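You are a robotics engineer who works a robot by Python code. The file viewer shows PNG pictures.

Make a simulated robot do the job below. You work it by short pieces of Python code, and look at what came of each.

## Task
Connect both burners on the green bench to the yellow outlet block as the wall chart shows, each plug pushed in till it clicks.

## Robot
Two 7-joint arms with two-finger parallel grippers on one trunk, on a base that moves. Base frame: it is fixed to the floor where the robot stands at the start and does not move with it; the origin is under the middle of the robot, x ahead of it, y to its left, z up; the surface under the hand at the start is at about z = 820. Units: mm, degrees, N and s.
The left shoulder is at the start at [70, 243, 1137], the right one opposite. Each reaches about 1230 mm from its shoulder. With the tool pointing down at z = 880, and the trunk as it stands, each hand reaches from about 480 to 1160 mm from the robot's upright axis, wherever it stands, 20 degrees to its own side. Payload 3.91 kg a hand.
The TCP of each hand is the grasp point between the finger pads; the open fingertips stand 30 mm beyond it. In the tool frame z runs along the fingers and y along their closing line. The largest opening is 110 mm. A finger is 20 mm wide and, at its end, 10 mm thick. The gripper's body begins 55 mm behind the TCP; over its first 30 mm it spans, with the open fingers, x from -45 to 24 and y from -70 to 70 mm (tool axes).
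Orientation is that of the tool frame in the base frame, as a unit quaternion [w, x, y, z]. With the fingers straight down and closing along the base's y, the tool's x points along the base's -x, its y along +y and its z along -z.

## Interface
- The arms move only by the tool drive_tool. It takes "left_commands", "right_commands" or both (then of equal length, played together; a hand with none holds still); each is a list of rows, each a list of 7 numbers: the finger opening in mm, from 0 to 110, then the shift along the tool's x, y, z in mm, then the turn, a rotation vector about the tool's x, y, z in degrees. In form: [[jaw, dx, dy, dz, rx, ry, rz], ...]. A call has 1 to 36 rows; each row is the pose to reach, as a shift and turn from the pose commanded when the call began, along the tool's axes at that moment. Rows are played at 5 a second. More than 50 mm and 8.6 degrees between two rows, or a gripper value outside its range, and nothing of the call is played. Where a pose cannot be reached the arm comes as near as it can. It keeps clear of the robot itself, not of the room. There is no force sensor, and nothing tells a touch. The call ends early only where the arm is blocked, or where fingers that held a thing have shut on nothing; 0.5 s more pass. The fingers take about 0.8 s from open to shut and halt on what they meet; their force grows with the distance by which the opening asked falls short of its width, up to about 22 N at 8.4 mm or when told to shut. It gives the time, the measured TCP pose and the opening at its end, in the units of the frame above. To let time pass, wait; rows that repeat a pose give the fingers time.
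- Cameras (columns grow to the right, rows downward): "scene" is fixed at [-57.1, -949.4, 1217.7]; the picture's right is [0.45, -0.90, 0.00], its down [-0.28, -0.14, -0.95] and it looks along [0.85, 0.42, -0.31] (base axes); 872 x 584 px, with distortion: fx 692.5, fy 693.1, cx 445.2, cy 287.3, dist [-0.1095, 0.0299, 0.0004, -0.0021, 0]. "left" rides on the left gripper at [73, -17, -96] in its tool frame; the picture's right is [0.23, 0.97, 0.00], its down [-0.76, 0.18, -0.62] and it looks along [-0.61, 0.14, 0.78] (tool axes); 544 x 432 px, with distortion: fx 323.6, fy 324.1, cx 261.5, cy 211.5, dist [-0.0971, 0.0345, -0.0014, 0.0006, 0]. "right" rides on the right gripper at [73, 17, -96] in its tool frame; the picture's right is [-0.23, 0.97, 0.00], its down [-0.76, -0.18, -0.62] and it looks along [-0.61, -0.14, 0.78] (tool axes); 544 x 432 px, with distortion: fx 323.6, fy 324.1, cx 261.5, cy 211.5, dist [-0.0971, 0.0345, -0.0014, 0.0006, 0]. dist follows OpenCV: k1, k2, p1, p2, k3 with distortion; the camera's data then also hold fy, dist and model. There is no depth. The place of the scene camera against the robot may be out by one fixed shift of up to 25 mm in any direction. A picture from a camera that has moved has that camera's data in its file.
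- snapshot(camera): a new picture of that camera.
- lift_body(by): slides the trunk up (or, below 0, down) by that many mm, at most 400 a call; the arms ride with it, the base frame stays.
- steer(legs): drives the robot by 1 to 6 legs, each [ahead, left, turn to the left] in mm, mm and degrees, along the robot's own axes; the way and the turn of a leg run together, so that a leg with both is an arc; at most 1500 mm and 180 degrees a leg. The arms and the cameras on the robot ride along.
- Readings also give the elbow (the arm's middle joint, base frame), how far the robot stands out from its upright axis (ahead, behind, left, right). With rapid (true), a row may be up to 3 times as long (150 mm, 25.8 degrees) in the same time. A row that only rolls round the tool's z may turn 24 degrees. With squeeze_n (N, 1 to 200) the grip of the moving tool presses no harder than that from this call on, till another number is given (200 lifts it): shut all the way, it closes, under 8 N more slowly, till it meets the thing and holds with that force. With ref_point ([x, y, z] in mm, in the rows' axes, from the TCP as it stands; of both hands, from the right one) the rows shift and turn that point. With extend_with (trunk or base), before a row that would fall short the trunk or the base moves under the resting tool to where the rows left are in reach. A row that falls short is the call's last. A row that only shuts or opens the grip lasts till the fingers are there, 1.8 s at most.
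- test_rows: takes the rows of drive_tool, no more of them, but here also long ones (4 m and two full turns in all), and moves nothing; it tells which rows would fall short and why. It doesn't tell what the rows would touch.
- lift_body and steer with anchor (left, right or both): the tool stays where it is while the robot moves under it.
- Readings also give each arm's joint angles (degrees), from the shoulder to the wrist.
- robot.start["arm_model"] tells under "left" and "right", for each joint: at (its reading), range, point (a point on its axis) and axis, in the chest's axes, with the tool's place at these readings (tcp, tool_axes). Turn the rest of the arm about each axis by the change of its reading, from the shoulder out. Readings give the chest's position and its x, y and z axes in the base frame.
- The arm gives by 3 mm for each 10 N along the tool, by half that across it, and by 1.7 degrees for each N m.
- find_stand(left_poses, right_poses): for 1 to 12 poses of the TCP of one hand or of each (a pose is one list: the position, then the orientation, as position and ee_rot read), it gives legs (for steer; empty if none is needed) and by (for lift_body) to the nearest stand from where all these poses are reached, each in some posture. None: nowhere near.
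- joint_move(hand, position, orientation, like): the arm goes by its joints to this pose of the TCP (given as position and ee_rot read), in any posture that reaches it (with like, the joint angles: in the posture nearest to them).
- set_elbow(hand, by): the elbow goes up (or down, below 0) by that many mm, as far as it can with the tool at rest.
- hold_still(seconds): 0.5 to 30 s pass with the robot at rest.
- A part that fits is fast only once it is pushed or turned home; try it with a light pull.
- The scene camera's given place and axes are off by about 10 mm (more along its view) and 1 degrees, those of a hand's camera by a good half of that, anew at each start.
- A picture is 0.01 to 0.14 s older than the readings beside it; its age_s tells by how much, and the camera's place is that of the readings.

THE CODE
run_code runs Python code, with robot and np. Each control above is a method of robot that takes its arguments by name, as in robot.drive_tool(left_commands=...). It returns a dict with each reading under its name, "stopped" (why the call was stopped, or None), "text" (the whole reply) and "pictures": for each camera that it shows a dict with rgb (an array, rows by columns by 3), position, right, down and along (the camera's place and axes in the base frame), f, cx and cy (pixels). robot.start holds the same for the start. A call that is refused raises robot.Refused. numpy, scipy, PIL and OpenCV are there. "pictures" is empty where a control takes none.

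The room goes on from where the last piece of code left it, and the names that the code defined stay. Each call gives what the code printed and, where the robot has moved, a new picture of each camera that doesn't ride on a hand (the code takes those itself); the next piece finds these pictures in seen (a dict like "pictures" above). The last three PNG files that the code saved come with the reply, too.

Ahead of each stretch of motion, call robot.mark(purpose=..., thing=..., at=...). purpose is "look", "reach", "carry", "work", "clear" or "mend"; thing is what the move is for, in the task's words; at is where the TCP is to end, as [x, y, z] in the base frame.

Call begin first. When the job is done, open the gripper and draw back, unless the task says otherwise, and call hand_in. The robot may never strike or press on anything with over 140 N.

Request:
begin()

```text
The code runs in /workdir/runs/start0.
clock: 0.0
left_position: [755.0, -77.3, 1088.5]
left_ee_rot: [0.0, 0.0, 1.0, 0.001]
left_finger_gap: 109.8
left_joint angles: [91.8, 19.4, -76.3, 94.7, -87.5, 103.8, -104.2]
left_elbow: [589.2, 390.2, 1163.8]
right_position: [503.3, -543.4, 1107.2]
right_ee_rot: [-0.001, 0.001, 1.0, 0.001]
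right_finger_gap: 110.2
right_joint angles: [21.1, 109.7, -12.0, 125.6, 110.4, -87.1, 29.5]
right_elbow: [38.7, -755.4, 1315.2]
trunk travel left (down, up): [-582.0, 358.0]
robot x, y, heading: [-2.6, 3.6, -0.1]
stands out: [810.0, 270.0, 466.0, 855.0]
chest position: [9.2, -4.7, 1136.6]
chest axes: [[1.0, 0.0, -0.0077], [0.0, 1.0, 0.0039], [0.0077, -0.0039, 1.0]]
at 0 s; pictures: scene
```

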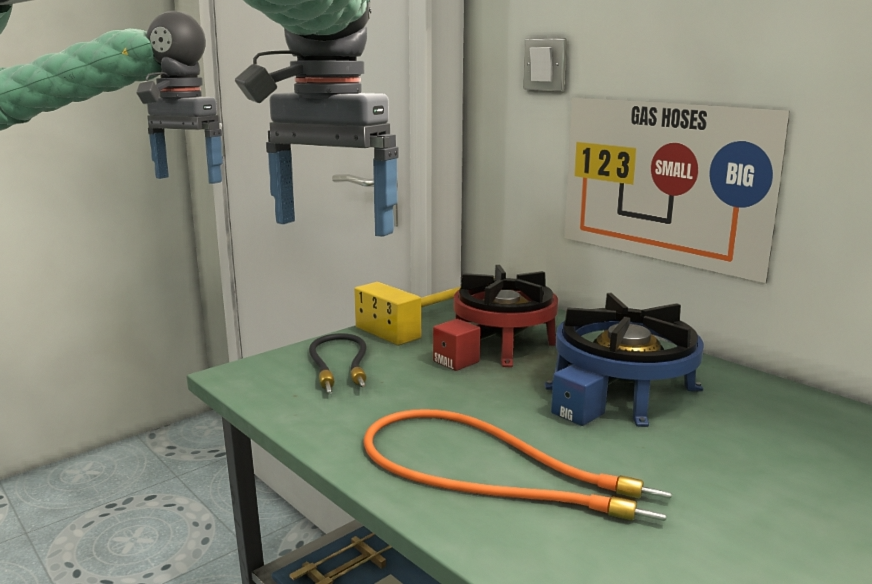

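```python
from PIL import Image
import cv2, json
print(robot.start.keys())
print(robot.start['arm_model'])
P={}
for c in ['scene','left','right']:
    r=robot.snapshot(camera=c)
    p=r['pictures'][c]; P[c]=p
    print(c,{k:v for k,v in p.items() if k!='rgb'})
    im=Image.fromarray(p['rgb']); im=im.resize((im.width*2,im.height*2),Image.LANCZOS); im.save(c+'.png')
print(r['text'])
```

```text
dict_keys(['stopped', 'text', 'clock', 'left_position', 'left_ee_rot', 'left_finger_gap', 'left_joint angles', 'left_elbow', 'right_position', 'right_ee_rot', 'right_finger_gap', 'right_joint angles', 'right_elbow', 'trunk travel left (down, up)', 'robot x, y, heading', 'stands out', 'chest position', 'chest axes', 'pictures', 'arm_model'])
{'left': {'at': [91.75, 19.35, -76.3, 94.66, -87.46, 103.85, -104.21], 'range': [[-66.0, 170.0], [-23.0, 147.0], [-147.0, 147.0], [2.0, 144.0], [-164.0, 164.0], [-115.0, 115.0], [-172.0, 172.0]], 'point': [[61.2, 160.3, 0.6], [61.2, 247.0, 0.2], [214.2, 300.7, 5.9], [582.7, 392.3, 28.5], [656.0, 251.7, 70.3], [735.8, -67.3, 154.8], [736.6, -67.6, 99.8]], 'axis': [[0.0, -1.0, 0.0039], [-0.0383, 0.0039, 0.9993], [-0.9428, -0.3315, -0.0349], [0.1157, -0.2273, -0.9669], [-0.235, 0.9396, -0.249], [0.9693, 0.2457, 0.0125], [-0.0145, 0.0066, 0.9999]], 'slides': [False, False, False, False, False, False, False], 'tcp': [738.6, -68.5, -35.1], 'tool_axes': [[-0.9999, -0.0002, -0.0145], [-0.0001, 1.0, -0.0066], [0.0145, -0.0066, -0.9999]]}, 'right': {'at': [21.08, 109.7, -12.04, 125.63, 110.43, -87.1, 29.53], 'range': [[-66.0, 170.0], [-23.0, 147.0], [-147.0, 147.0], [2.0, 144.0], [-164.0, 164.0], [-115.0, 115.0], [-172.0, 172.0]], 'point': [[61.2, -151.4, 1.8], [61.2, -238.0, 2.2], [41.1, -390.6, 53.6], [30.8, -749.1, 180.3], [187.2, -700.5, 187.0], [482.6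, -533.8, 172.9], [483.4, -534.1, 118.0]], 'axis': [[0.0, -1.0, 0.0039], [-0.9303, -0.0014, -0.3668], [-0.1237, -0.9402, 0.3172], [-0.1437, 0.3333, 0.9318], [0.8701, 0.4912, -0.0415], [0.492, -0.8705, 0.0127], [0.0142, -0.0065, -0.9999]], 'slides': [False, False, False, False, False, False, False], 'tcp': [485.3, -535.0, -17.0], 'tool_axes': [[-0.9999, 0.0009, -0.0143], [0.001, 1.0, -0.0065], [0.0142, -0.0065, -0.9999]]}}
scene {'position': array([ -57.1, -949.4, 1217.7]), 'right': array([ 0.4453, -0.8954,  0.    ]), 'down': array([-0.2784, -0.1385, -0.9504]), 'along': array([ 0.851 ,  0.4233, -0.3109]), 'f': 692.5, 'cx': 445.2, 'cy': 287.3, 'fy': 693.1, 'dist': array([-0.1095,  0.0299,  0.0004, -0.0021,  0.    ]), 'model': 'radial', 'age_s': 0.075}
left {'position': array([ 683.3,  -93.7, 1183.5]), 'right': array([-0.2277,  0.9737,  0.0016]), 'down': array([0.7625, 0.1773, 0.6223]), 'along': array([ 0.6056,  0.143 , -0.7828]), 'f': 323.6, 'cx': 261.5, 'cy': 211.5, 'fy': 324.1, 'dist': array([-0.0971,  0.0345, -0.0014,  0.0006,  0.    ]), 'model': 'radial', 'age_s': 0.047}
right {'position': array([ 428.8, -527.6, 1202.3]), 'right': array([2.293e-01, 9.733e-01, 9.000e-04]), 'down': array([ 0.7621, -0.1801,  0.6219]), 'along': array([ 0.6055, -0.1418, -0.7831]), 'f': 323.6, 'cx': 261.5, 'cy': 211.5, 'fy': 324.1, 'dist': array([-0.0971,  0.0345, -0.0014,  0.0006,  0.    ]), 'model': 'radial', 'age_s': 0.041}
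taken
at 0 s; pictures: scene.png, left.png, right.png
```

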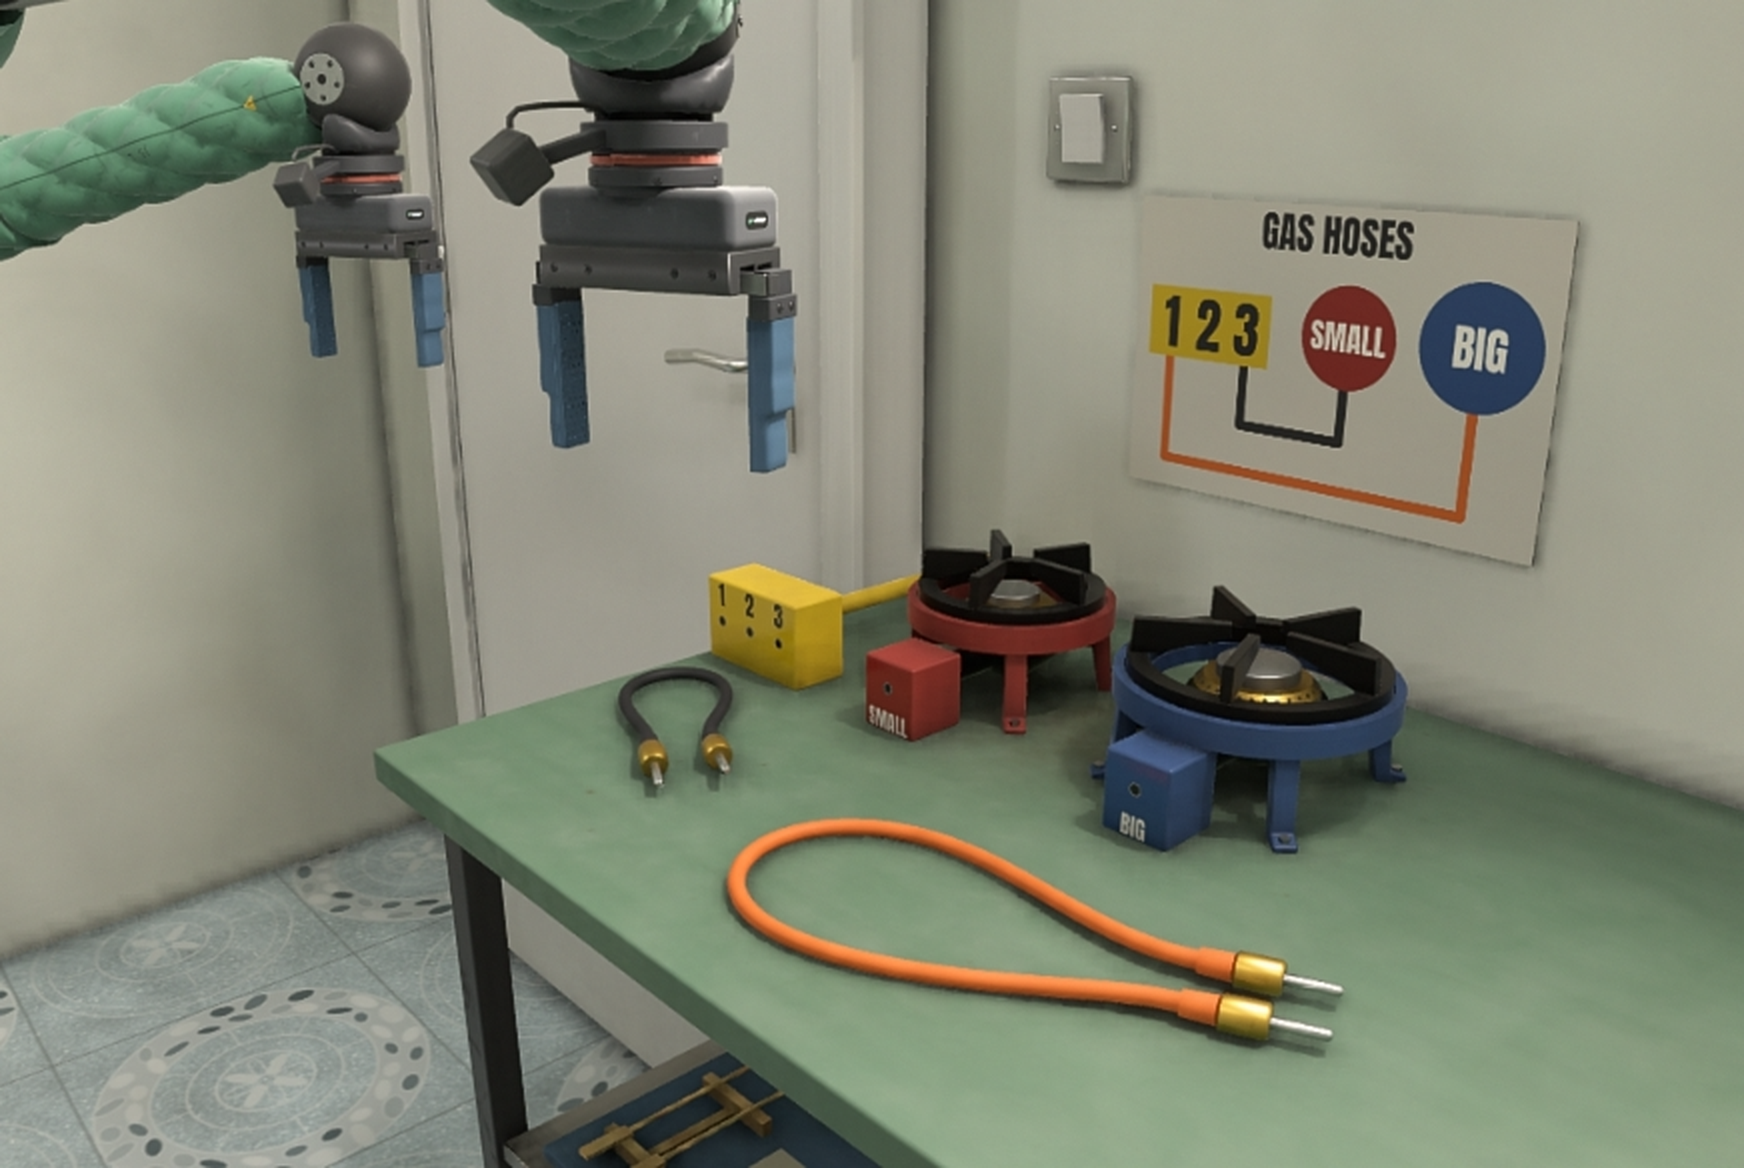

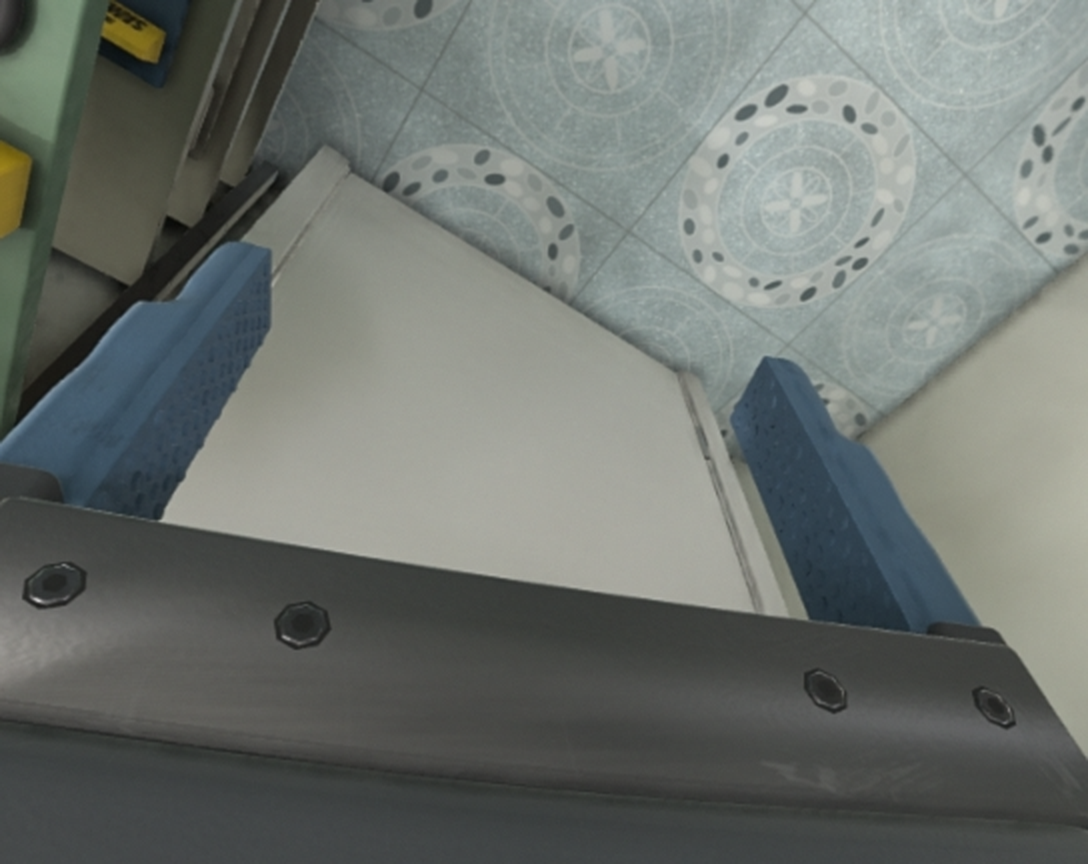

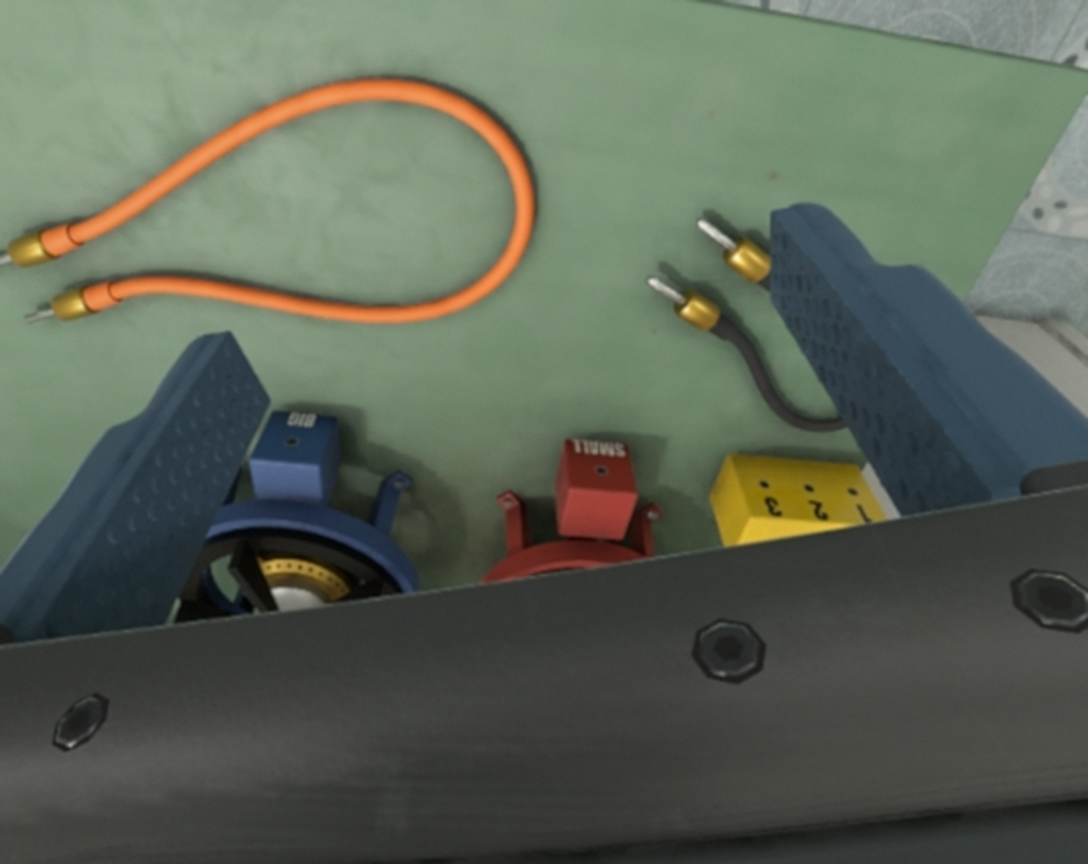

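```python
from PIL import ImageDraw
from scipy.spatial.transform import Rotation as Rot
def K(p): return np.array([[p['f'],0,p['cx']],[0,p.get('fy',p['f']),p['cy']],[0,0,1.]])
def Rc(p):
    M=np.array([p['right'],p['down'],p['along']],float).T
    U,_,Vt=np.linalg.svd(M); return U@Vt
def ray(p,uv):
    x=cv2.undistortPointsIter(np.array([[uv]],float),K(p),np.array(p['dist'],float),None,None,(3,50,1e-9))[0,0]
    d=Rc(p)@np.array([x[0],x[1],1.]); return np.array(p['position'],float),d/np.linalg.norm(d)
def onz(p,uv,z):
    o,d=ray(p,uv); return o+d*(z-o[2])/d[2]
def proj(p,X):
    X=np.atleast_2d(np.array(X,float)); Y=(X-np.array(p['position']))@Rc(p)
    return cv2.projectPoints(Y,np.zeros(3),np.zeros(3),K(p),np.array(p['dist'],float))[0][:,0]
def tri(obs):
    A=np.zeros((3,3));b=np.zeros(3);rs=[ray(p,uv) for p,uv in obs]
    for o,d in rs:
        M=np.eye(3)-np.outer(d,d);A+=M;b+=M@o
    X=np.linalg.solve(A,b)
    return X,[round(float(np.linalg.norm(np.cross(X-o,d))),2) for o,d in rs]
def crop(p,box,s,name,grid=10,pts=None):
    x0,y0,x1,y1=box
    im=Image.fromarray(p['rgb']).crop(box).resize(((x1-x0)*s,(y1-y0)*s),Image.BICUBIC)
    d=ImageDraw.Draw(im)
    if grid:
        for x in range(-(-x0//grid)*grid,x1,grid):
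            X=(x-x0+.5)*s; d.line([X,0,X,8],fill=(255,255,255)); d.text((X+2,8),str(x),fill=(255,255,255))
        for y in range(-(-y0//grid)*grid,y1,grid):
            Y=(y-y0+.5)*s; d.line([0,Y,8,Y],fill=(255,255,255)); d.text((10,Y-4),str(y),fill=(255,255,255))
        for x in range(-(-x0//grid)*grid,x1,grid):
            for y in range(-(-y0//grid)*grid,y1,grid):
                d.point([((x-x0+.5)*s,(y-y0+.5)*s)],fill=(0,255,255))
    if pts is not None:
        for u,v in pts:
            X=(u-x0+.5)*s;Y=(v-y0+.5)*s
            d.line([X-4,Y,X+4,Y],fill=(255,0,255));d.line([X,Y-4,X,Y+4],fill=(255,0,255))
    if name: im.save(name)
    return im
np.set_printoptions(precision=2,suppress=True)
crop(P['scene'],(295,270,495,410),7,'a.png')
crop(P['scene'],(530,350,700,540),6,'b.png')
crop(P['right'],(260,90,460,290),6,'c.png')
```

```text
at 0 s; pictures: a.png, b.png, c.png
```

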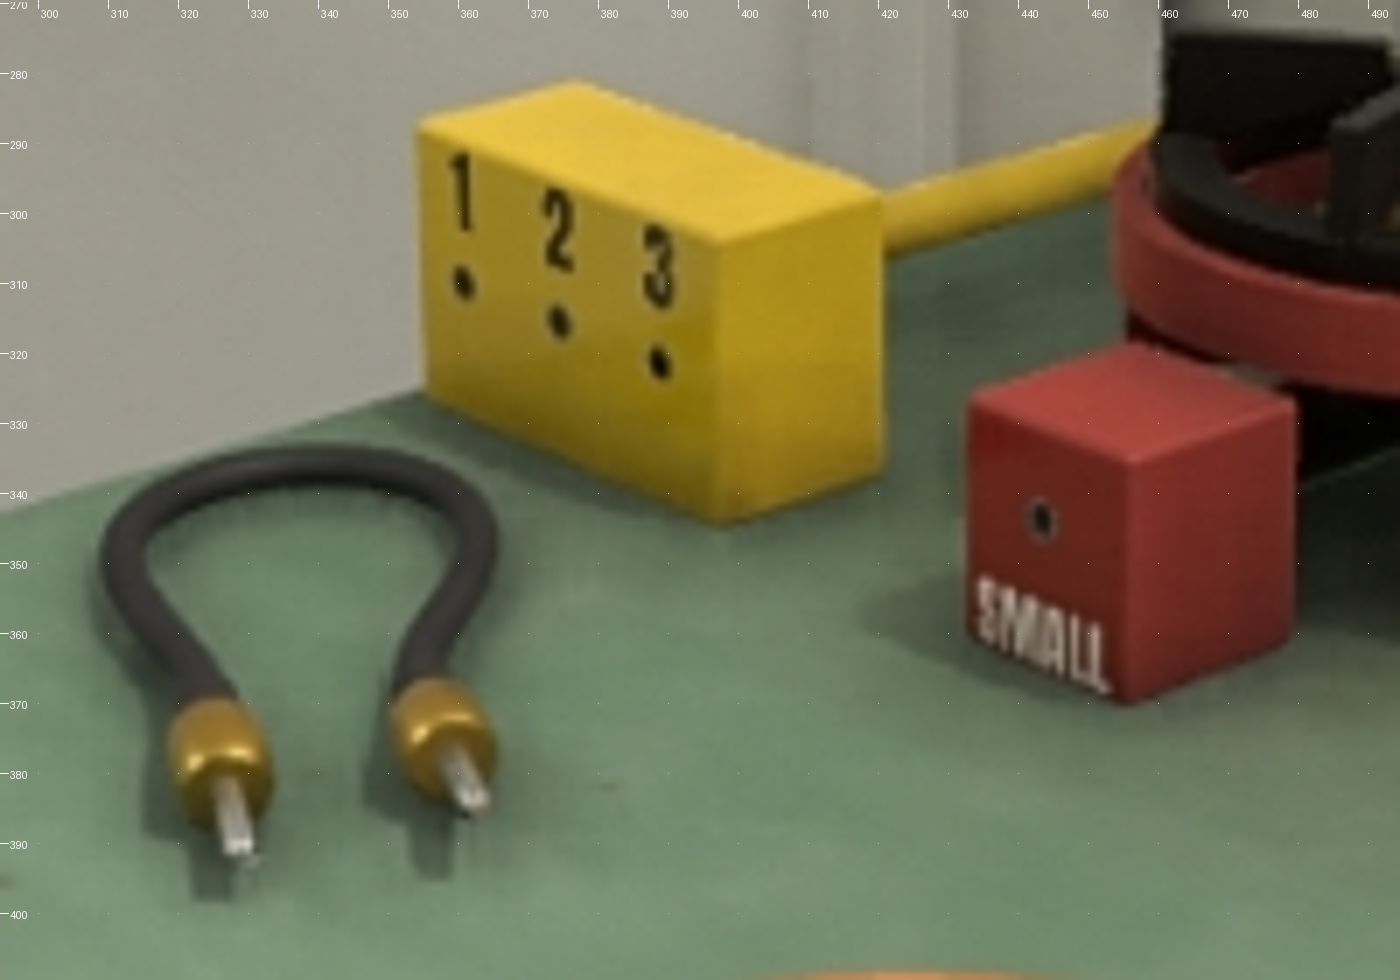

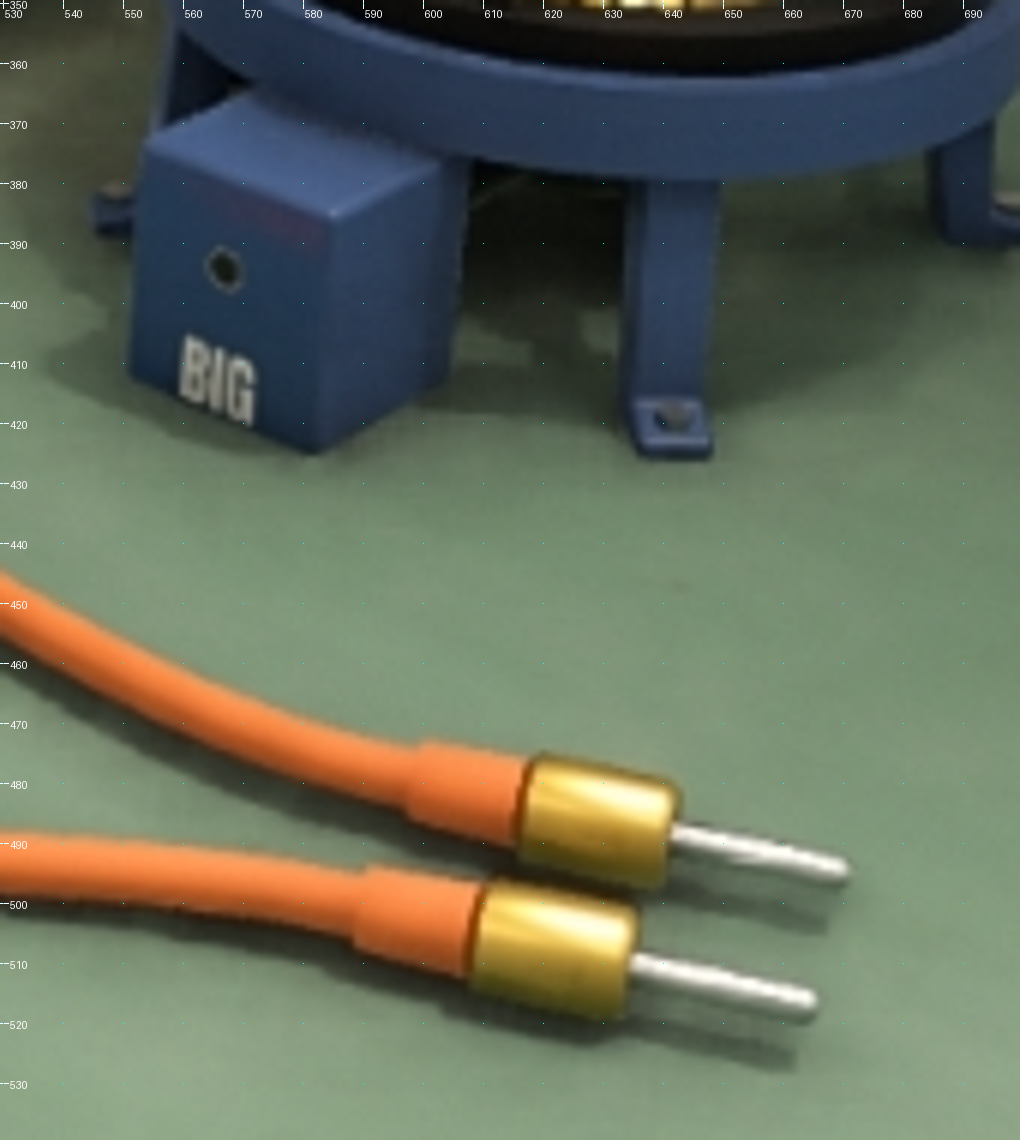

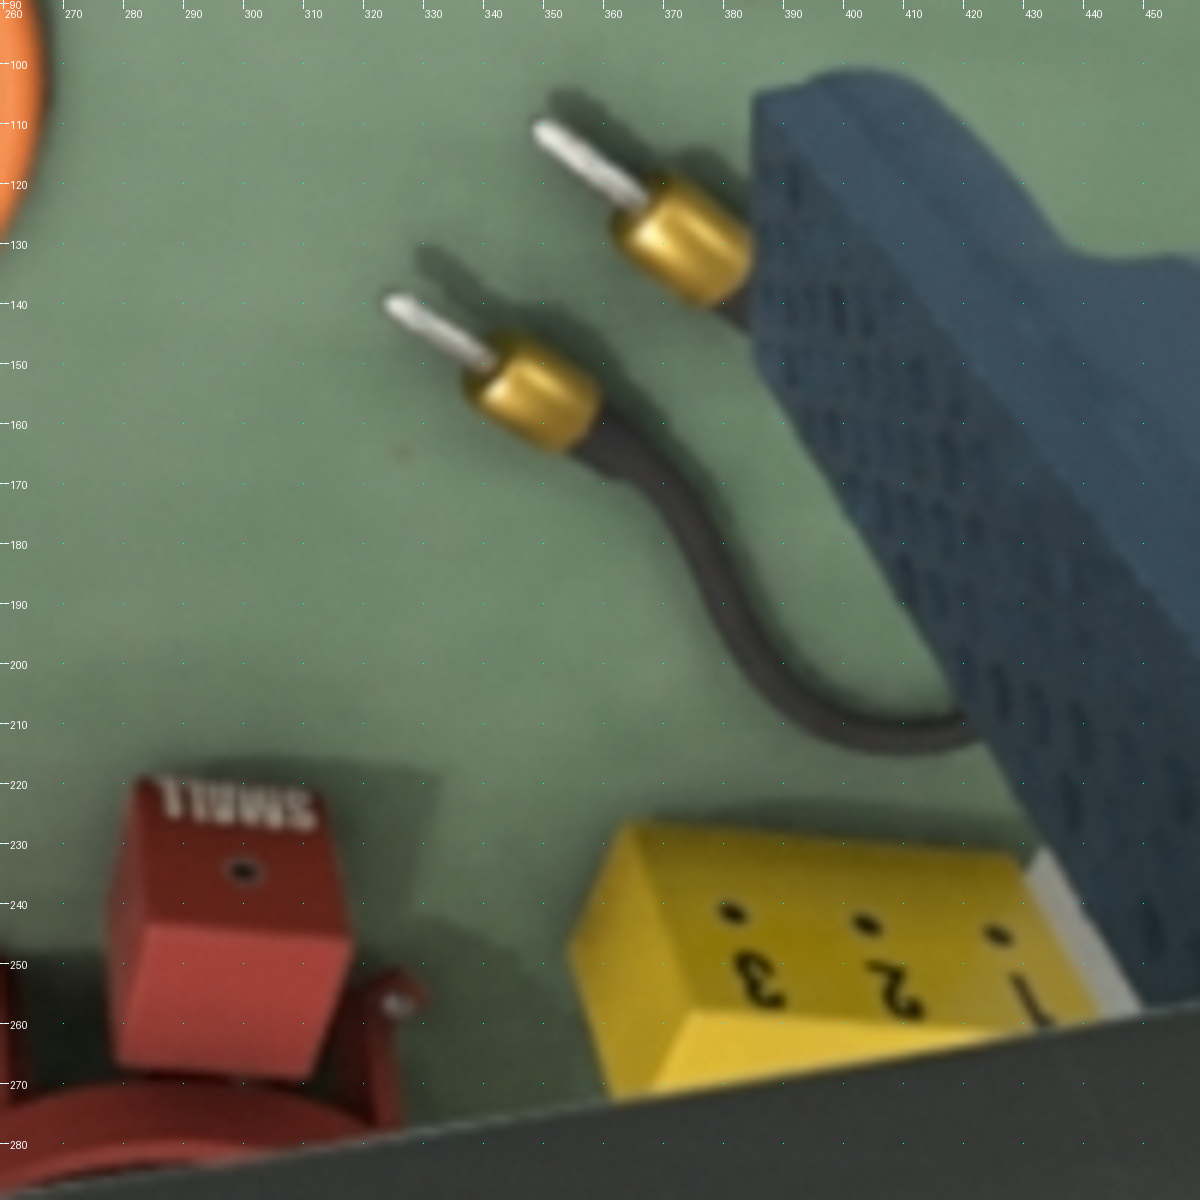

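```python
crop(P['right'],(0,100,220,270),6,'c.png')
S=P['scene'];R0=P['right']
F={'o1':((360.8,310),(425.6,245.2)),'o2':((374.5,315.6),(403.8,243.4)),'o3':((388.8,321.3),(381.6,241.6)),
'small':((443.3,343.7),(300,234.6)),'big':((567,394.5),(145.7,220.2)),
'ytop':((397.3,304.4),(375,258)),'ybot':((397.6,345),(364,226)),'ybotL':((355.6,326),(428,231.5)),
'stR':((456.3,335.7),(284,243.4)),'stL':((432.8,326.5),(318.3,246)),'sbR':((456,370.3),(282.3,218.5)),
'k1tip':((329,391.5),(349,110.5)),'k2tip':((362.7,384.5),(324,139.3)),'spot':((381.5,382),(326.5,165)),
'or2tip':((671,494.3),(12,160))}
for k,(a,b) in F.items(): print(k,*tri([(S,a),(R0,b)]))
```

```text
o1 [ 849.59 -344.89  825.77] [2.98, 2.98]
o2 [ 833.29 -382.28  827.86] [3.42, 3.42]
o3 [ 817.36 -419.02  830.06] [3.77, 3.77]
small [ 762.77 -543.35  837.18] [5.33, 5.33]
big [ 674.68 -753.36  845.6 ] [7.01, 7.01]
ytop [ 814.17 -438.01  863.12] [4.83, 4.83]
ybot [ 808.83 -438.9   796.5 ] [3.52, 3.52]
ybotL [ 855.39 -327.8   791.62] [1.75, 1.75]
stR [ 755.27 -567.66  857.19] [5.87, 5.87]
stL [ 776.03 -519.49  854.58] [5.12, 5.12]
sbR [ 753.71 -567.49  803.79] [4.69, 4.69]
k1tip [ 599.38 -454.78  811.28] [0.17, 0.17]
k2tip [ 627.76 -489.95  817.21] [1.38, 1.38]
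spot [ 676.96 -488.9   799.73] [2.25, 2.25]
or2tip [ 546.7  -899.39  828.27] [7.26, 7.26]
at 0 s; pictures: c.png
```

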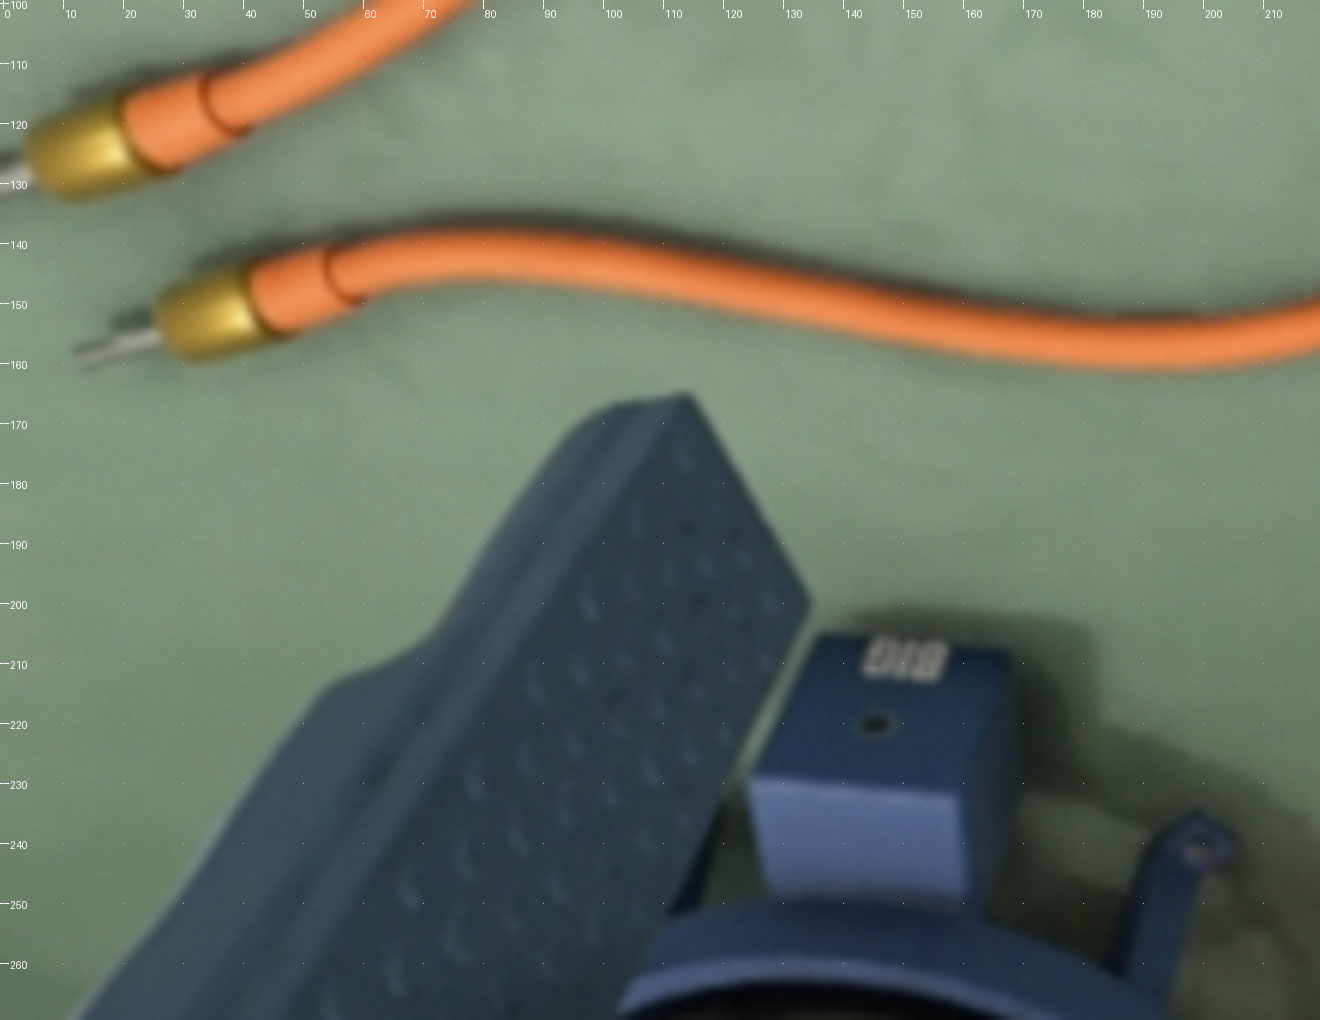

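```python
r=robot.snapshot(camera='right')
print({k:v for k,v in r.items() if k!='pictures'})
print({k:v for k,v in r['pictures']['right'].items() if k!='rgb'})
print(robot.start['right_position'],robot.start['right_ee_rot'])
def q2R(q): return Rot.from_quat([q[1],q[2],q[3],q[0]]).as_matrix()
np.set_printoptions(precision=4,suppress=True)
Rt=q2R(robot.start['right_ee_rot']);pt=np.array(robot.start['right_position'])
print(Rt.T@(R0['position']-pt)); print(Rt.T@Rc(R0))
tips=np.array([[10,-55,30],[-10,-55,30],[10,55,30],[-10,55,30]])
print(proj(R0,pt+tips@Rt.T))
def avg(cam,n=6):
    ps=[robot.snapshot(camera=cam)['pictures'][cam] for i in range(n)]
    p=dict(ps[-1]); p['rgb']=np.mean([q['rgb'].astype(float) for q in ps],0).round().astype(np.uint8)
    return p
R0=avg('right');S=avg('scene');L0=avg('left')
crop(R0,(0,0,544,432),3,'a.png',grid=20,pts=proj(R0,pt+tips@Rt.T))
print([m for m in dir(robot) if not m.startswith('_')])
```

```text
{'stopped': None, 'text': 'taken', 'taken': ''}
{'position': array([ 428.8, -527.6, 1202.3]), 'right': array([0.23, 0.97, 0.  ]), 'down': array([ 0.76, -0.18,  0.62]), 'along': array([ 0.61, -0.14, -0.78]), 'f': 323.6, 'cx': 261.5, 'cy': 211.5, 'fy': 324.1, 'dist': array([-0.1 ,  0.03, -0.  ,  0.  ,  0.  ]), 'model': 'radial', 'age_s': 0.041}
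[503.3, -543.4, 1107.2] [-0.001, 0.001, 1.0, 0.001]
[ 74.7217  15.8408 -94.9191]
[[-0.2273 -0.7612 -0.6073]
 [ 0.9738 -0.1773 -0.1422]
 [ 0.0005 -0.6238  0.7816]]
[[143.86   176.4483]
 [161.5165 209.7077]
 [389.3125 125.305 ]
 [389.0816 166.1236]]
['Refused', 'start']
at 0 s; pictures: a.png
```

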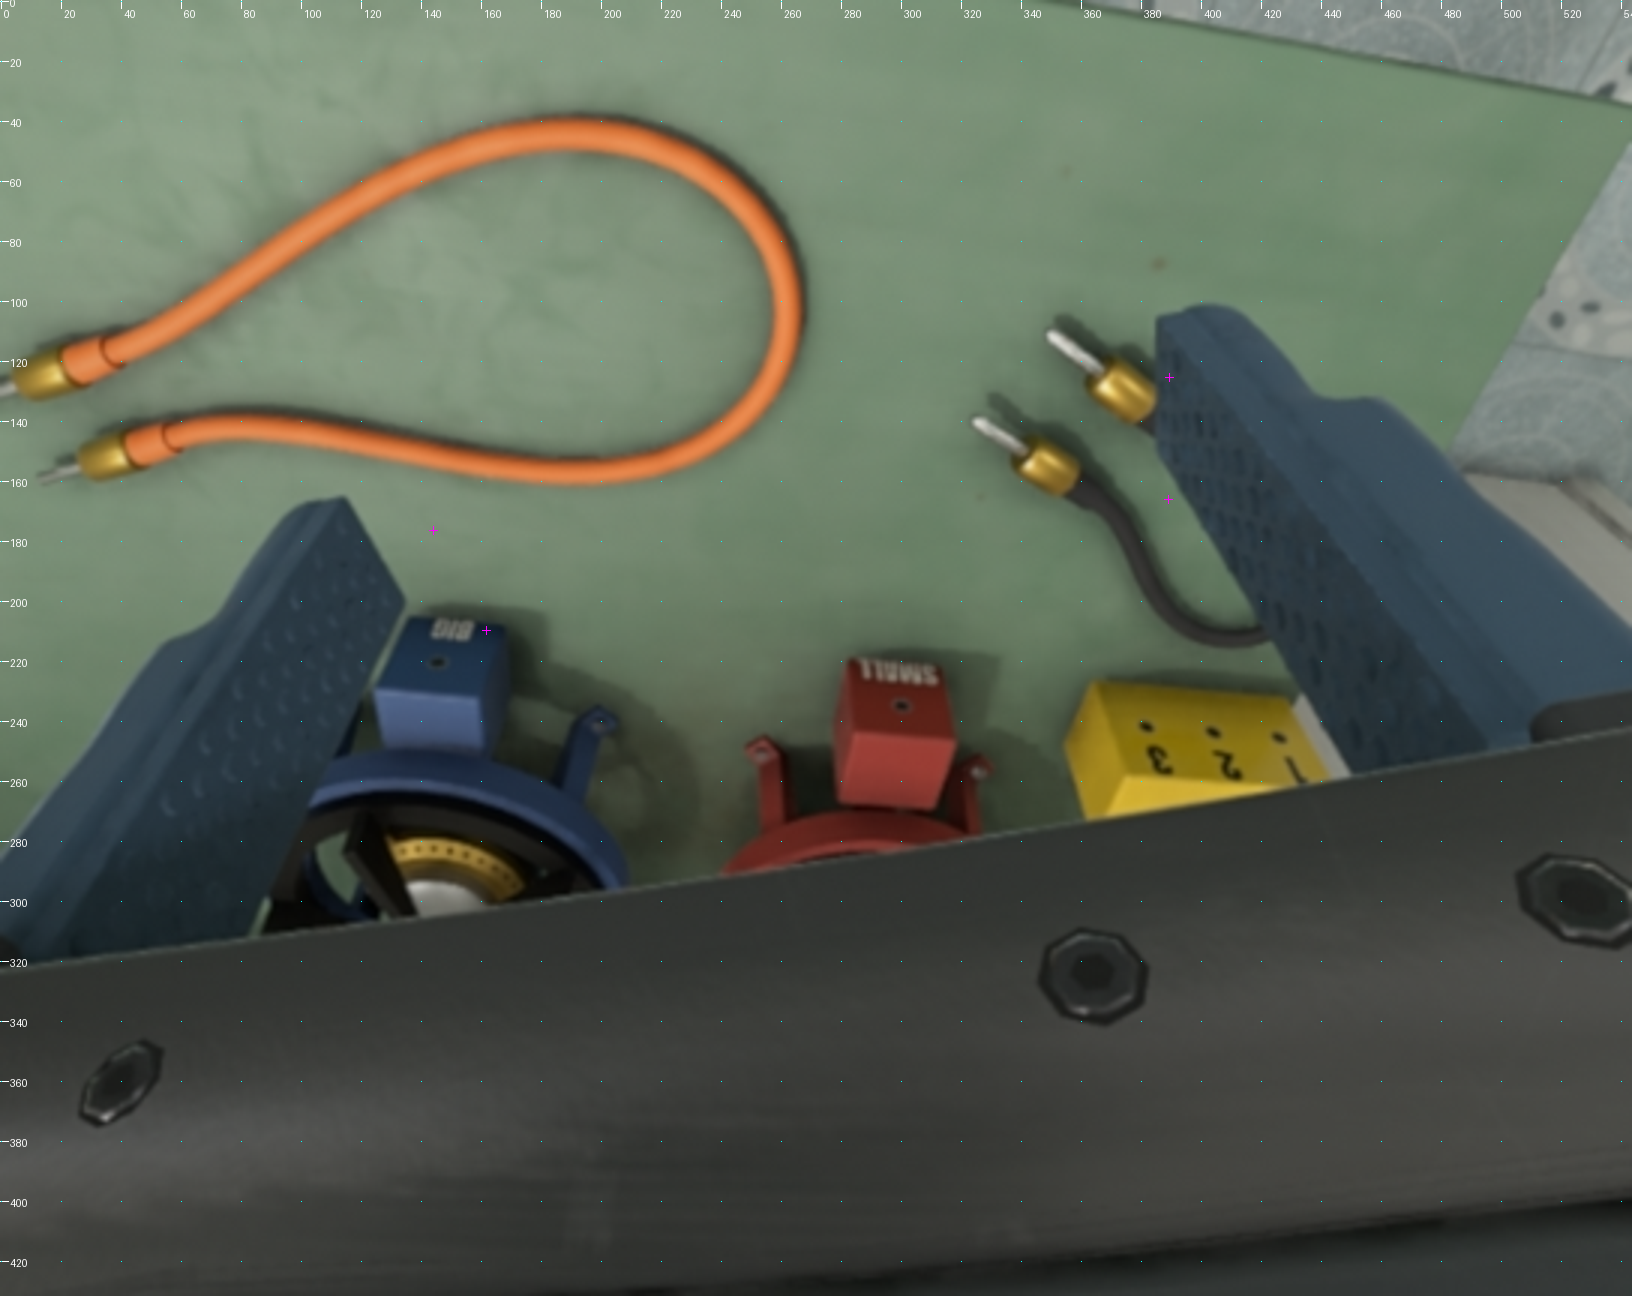

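```python
Rl=q2R(robot.start['left_ee_rot']);pl=np.array(robot.start['left_position'])
crop(L0,(0,0,544,432),3,'a.png',grid=20,pts=proj(L0,pl+tips@Rl.T))
crop(S,(250,110,410,250),9,'b.png',pts=proj(S,pt+tips@Rt.T))
crop(S,(135,100,235,195),12,'c.png',pts=proj(S,pl+tips@Rl.T))
```

```text
at 0 s; pictures: a.png, b.png, c.png
```

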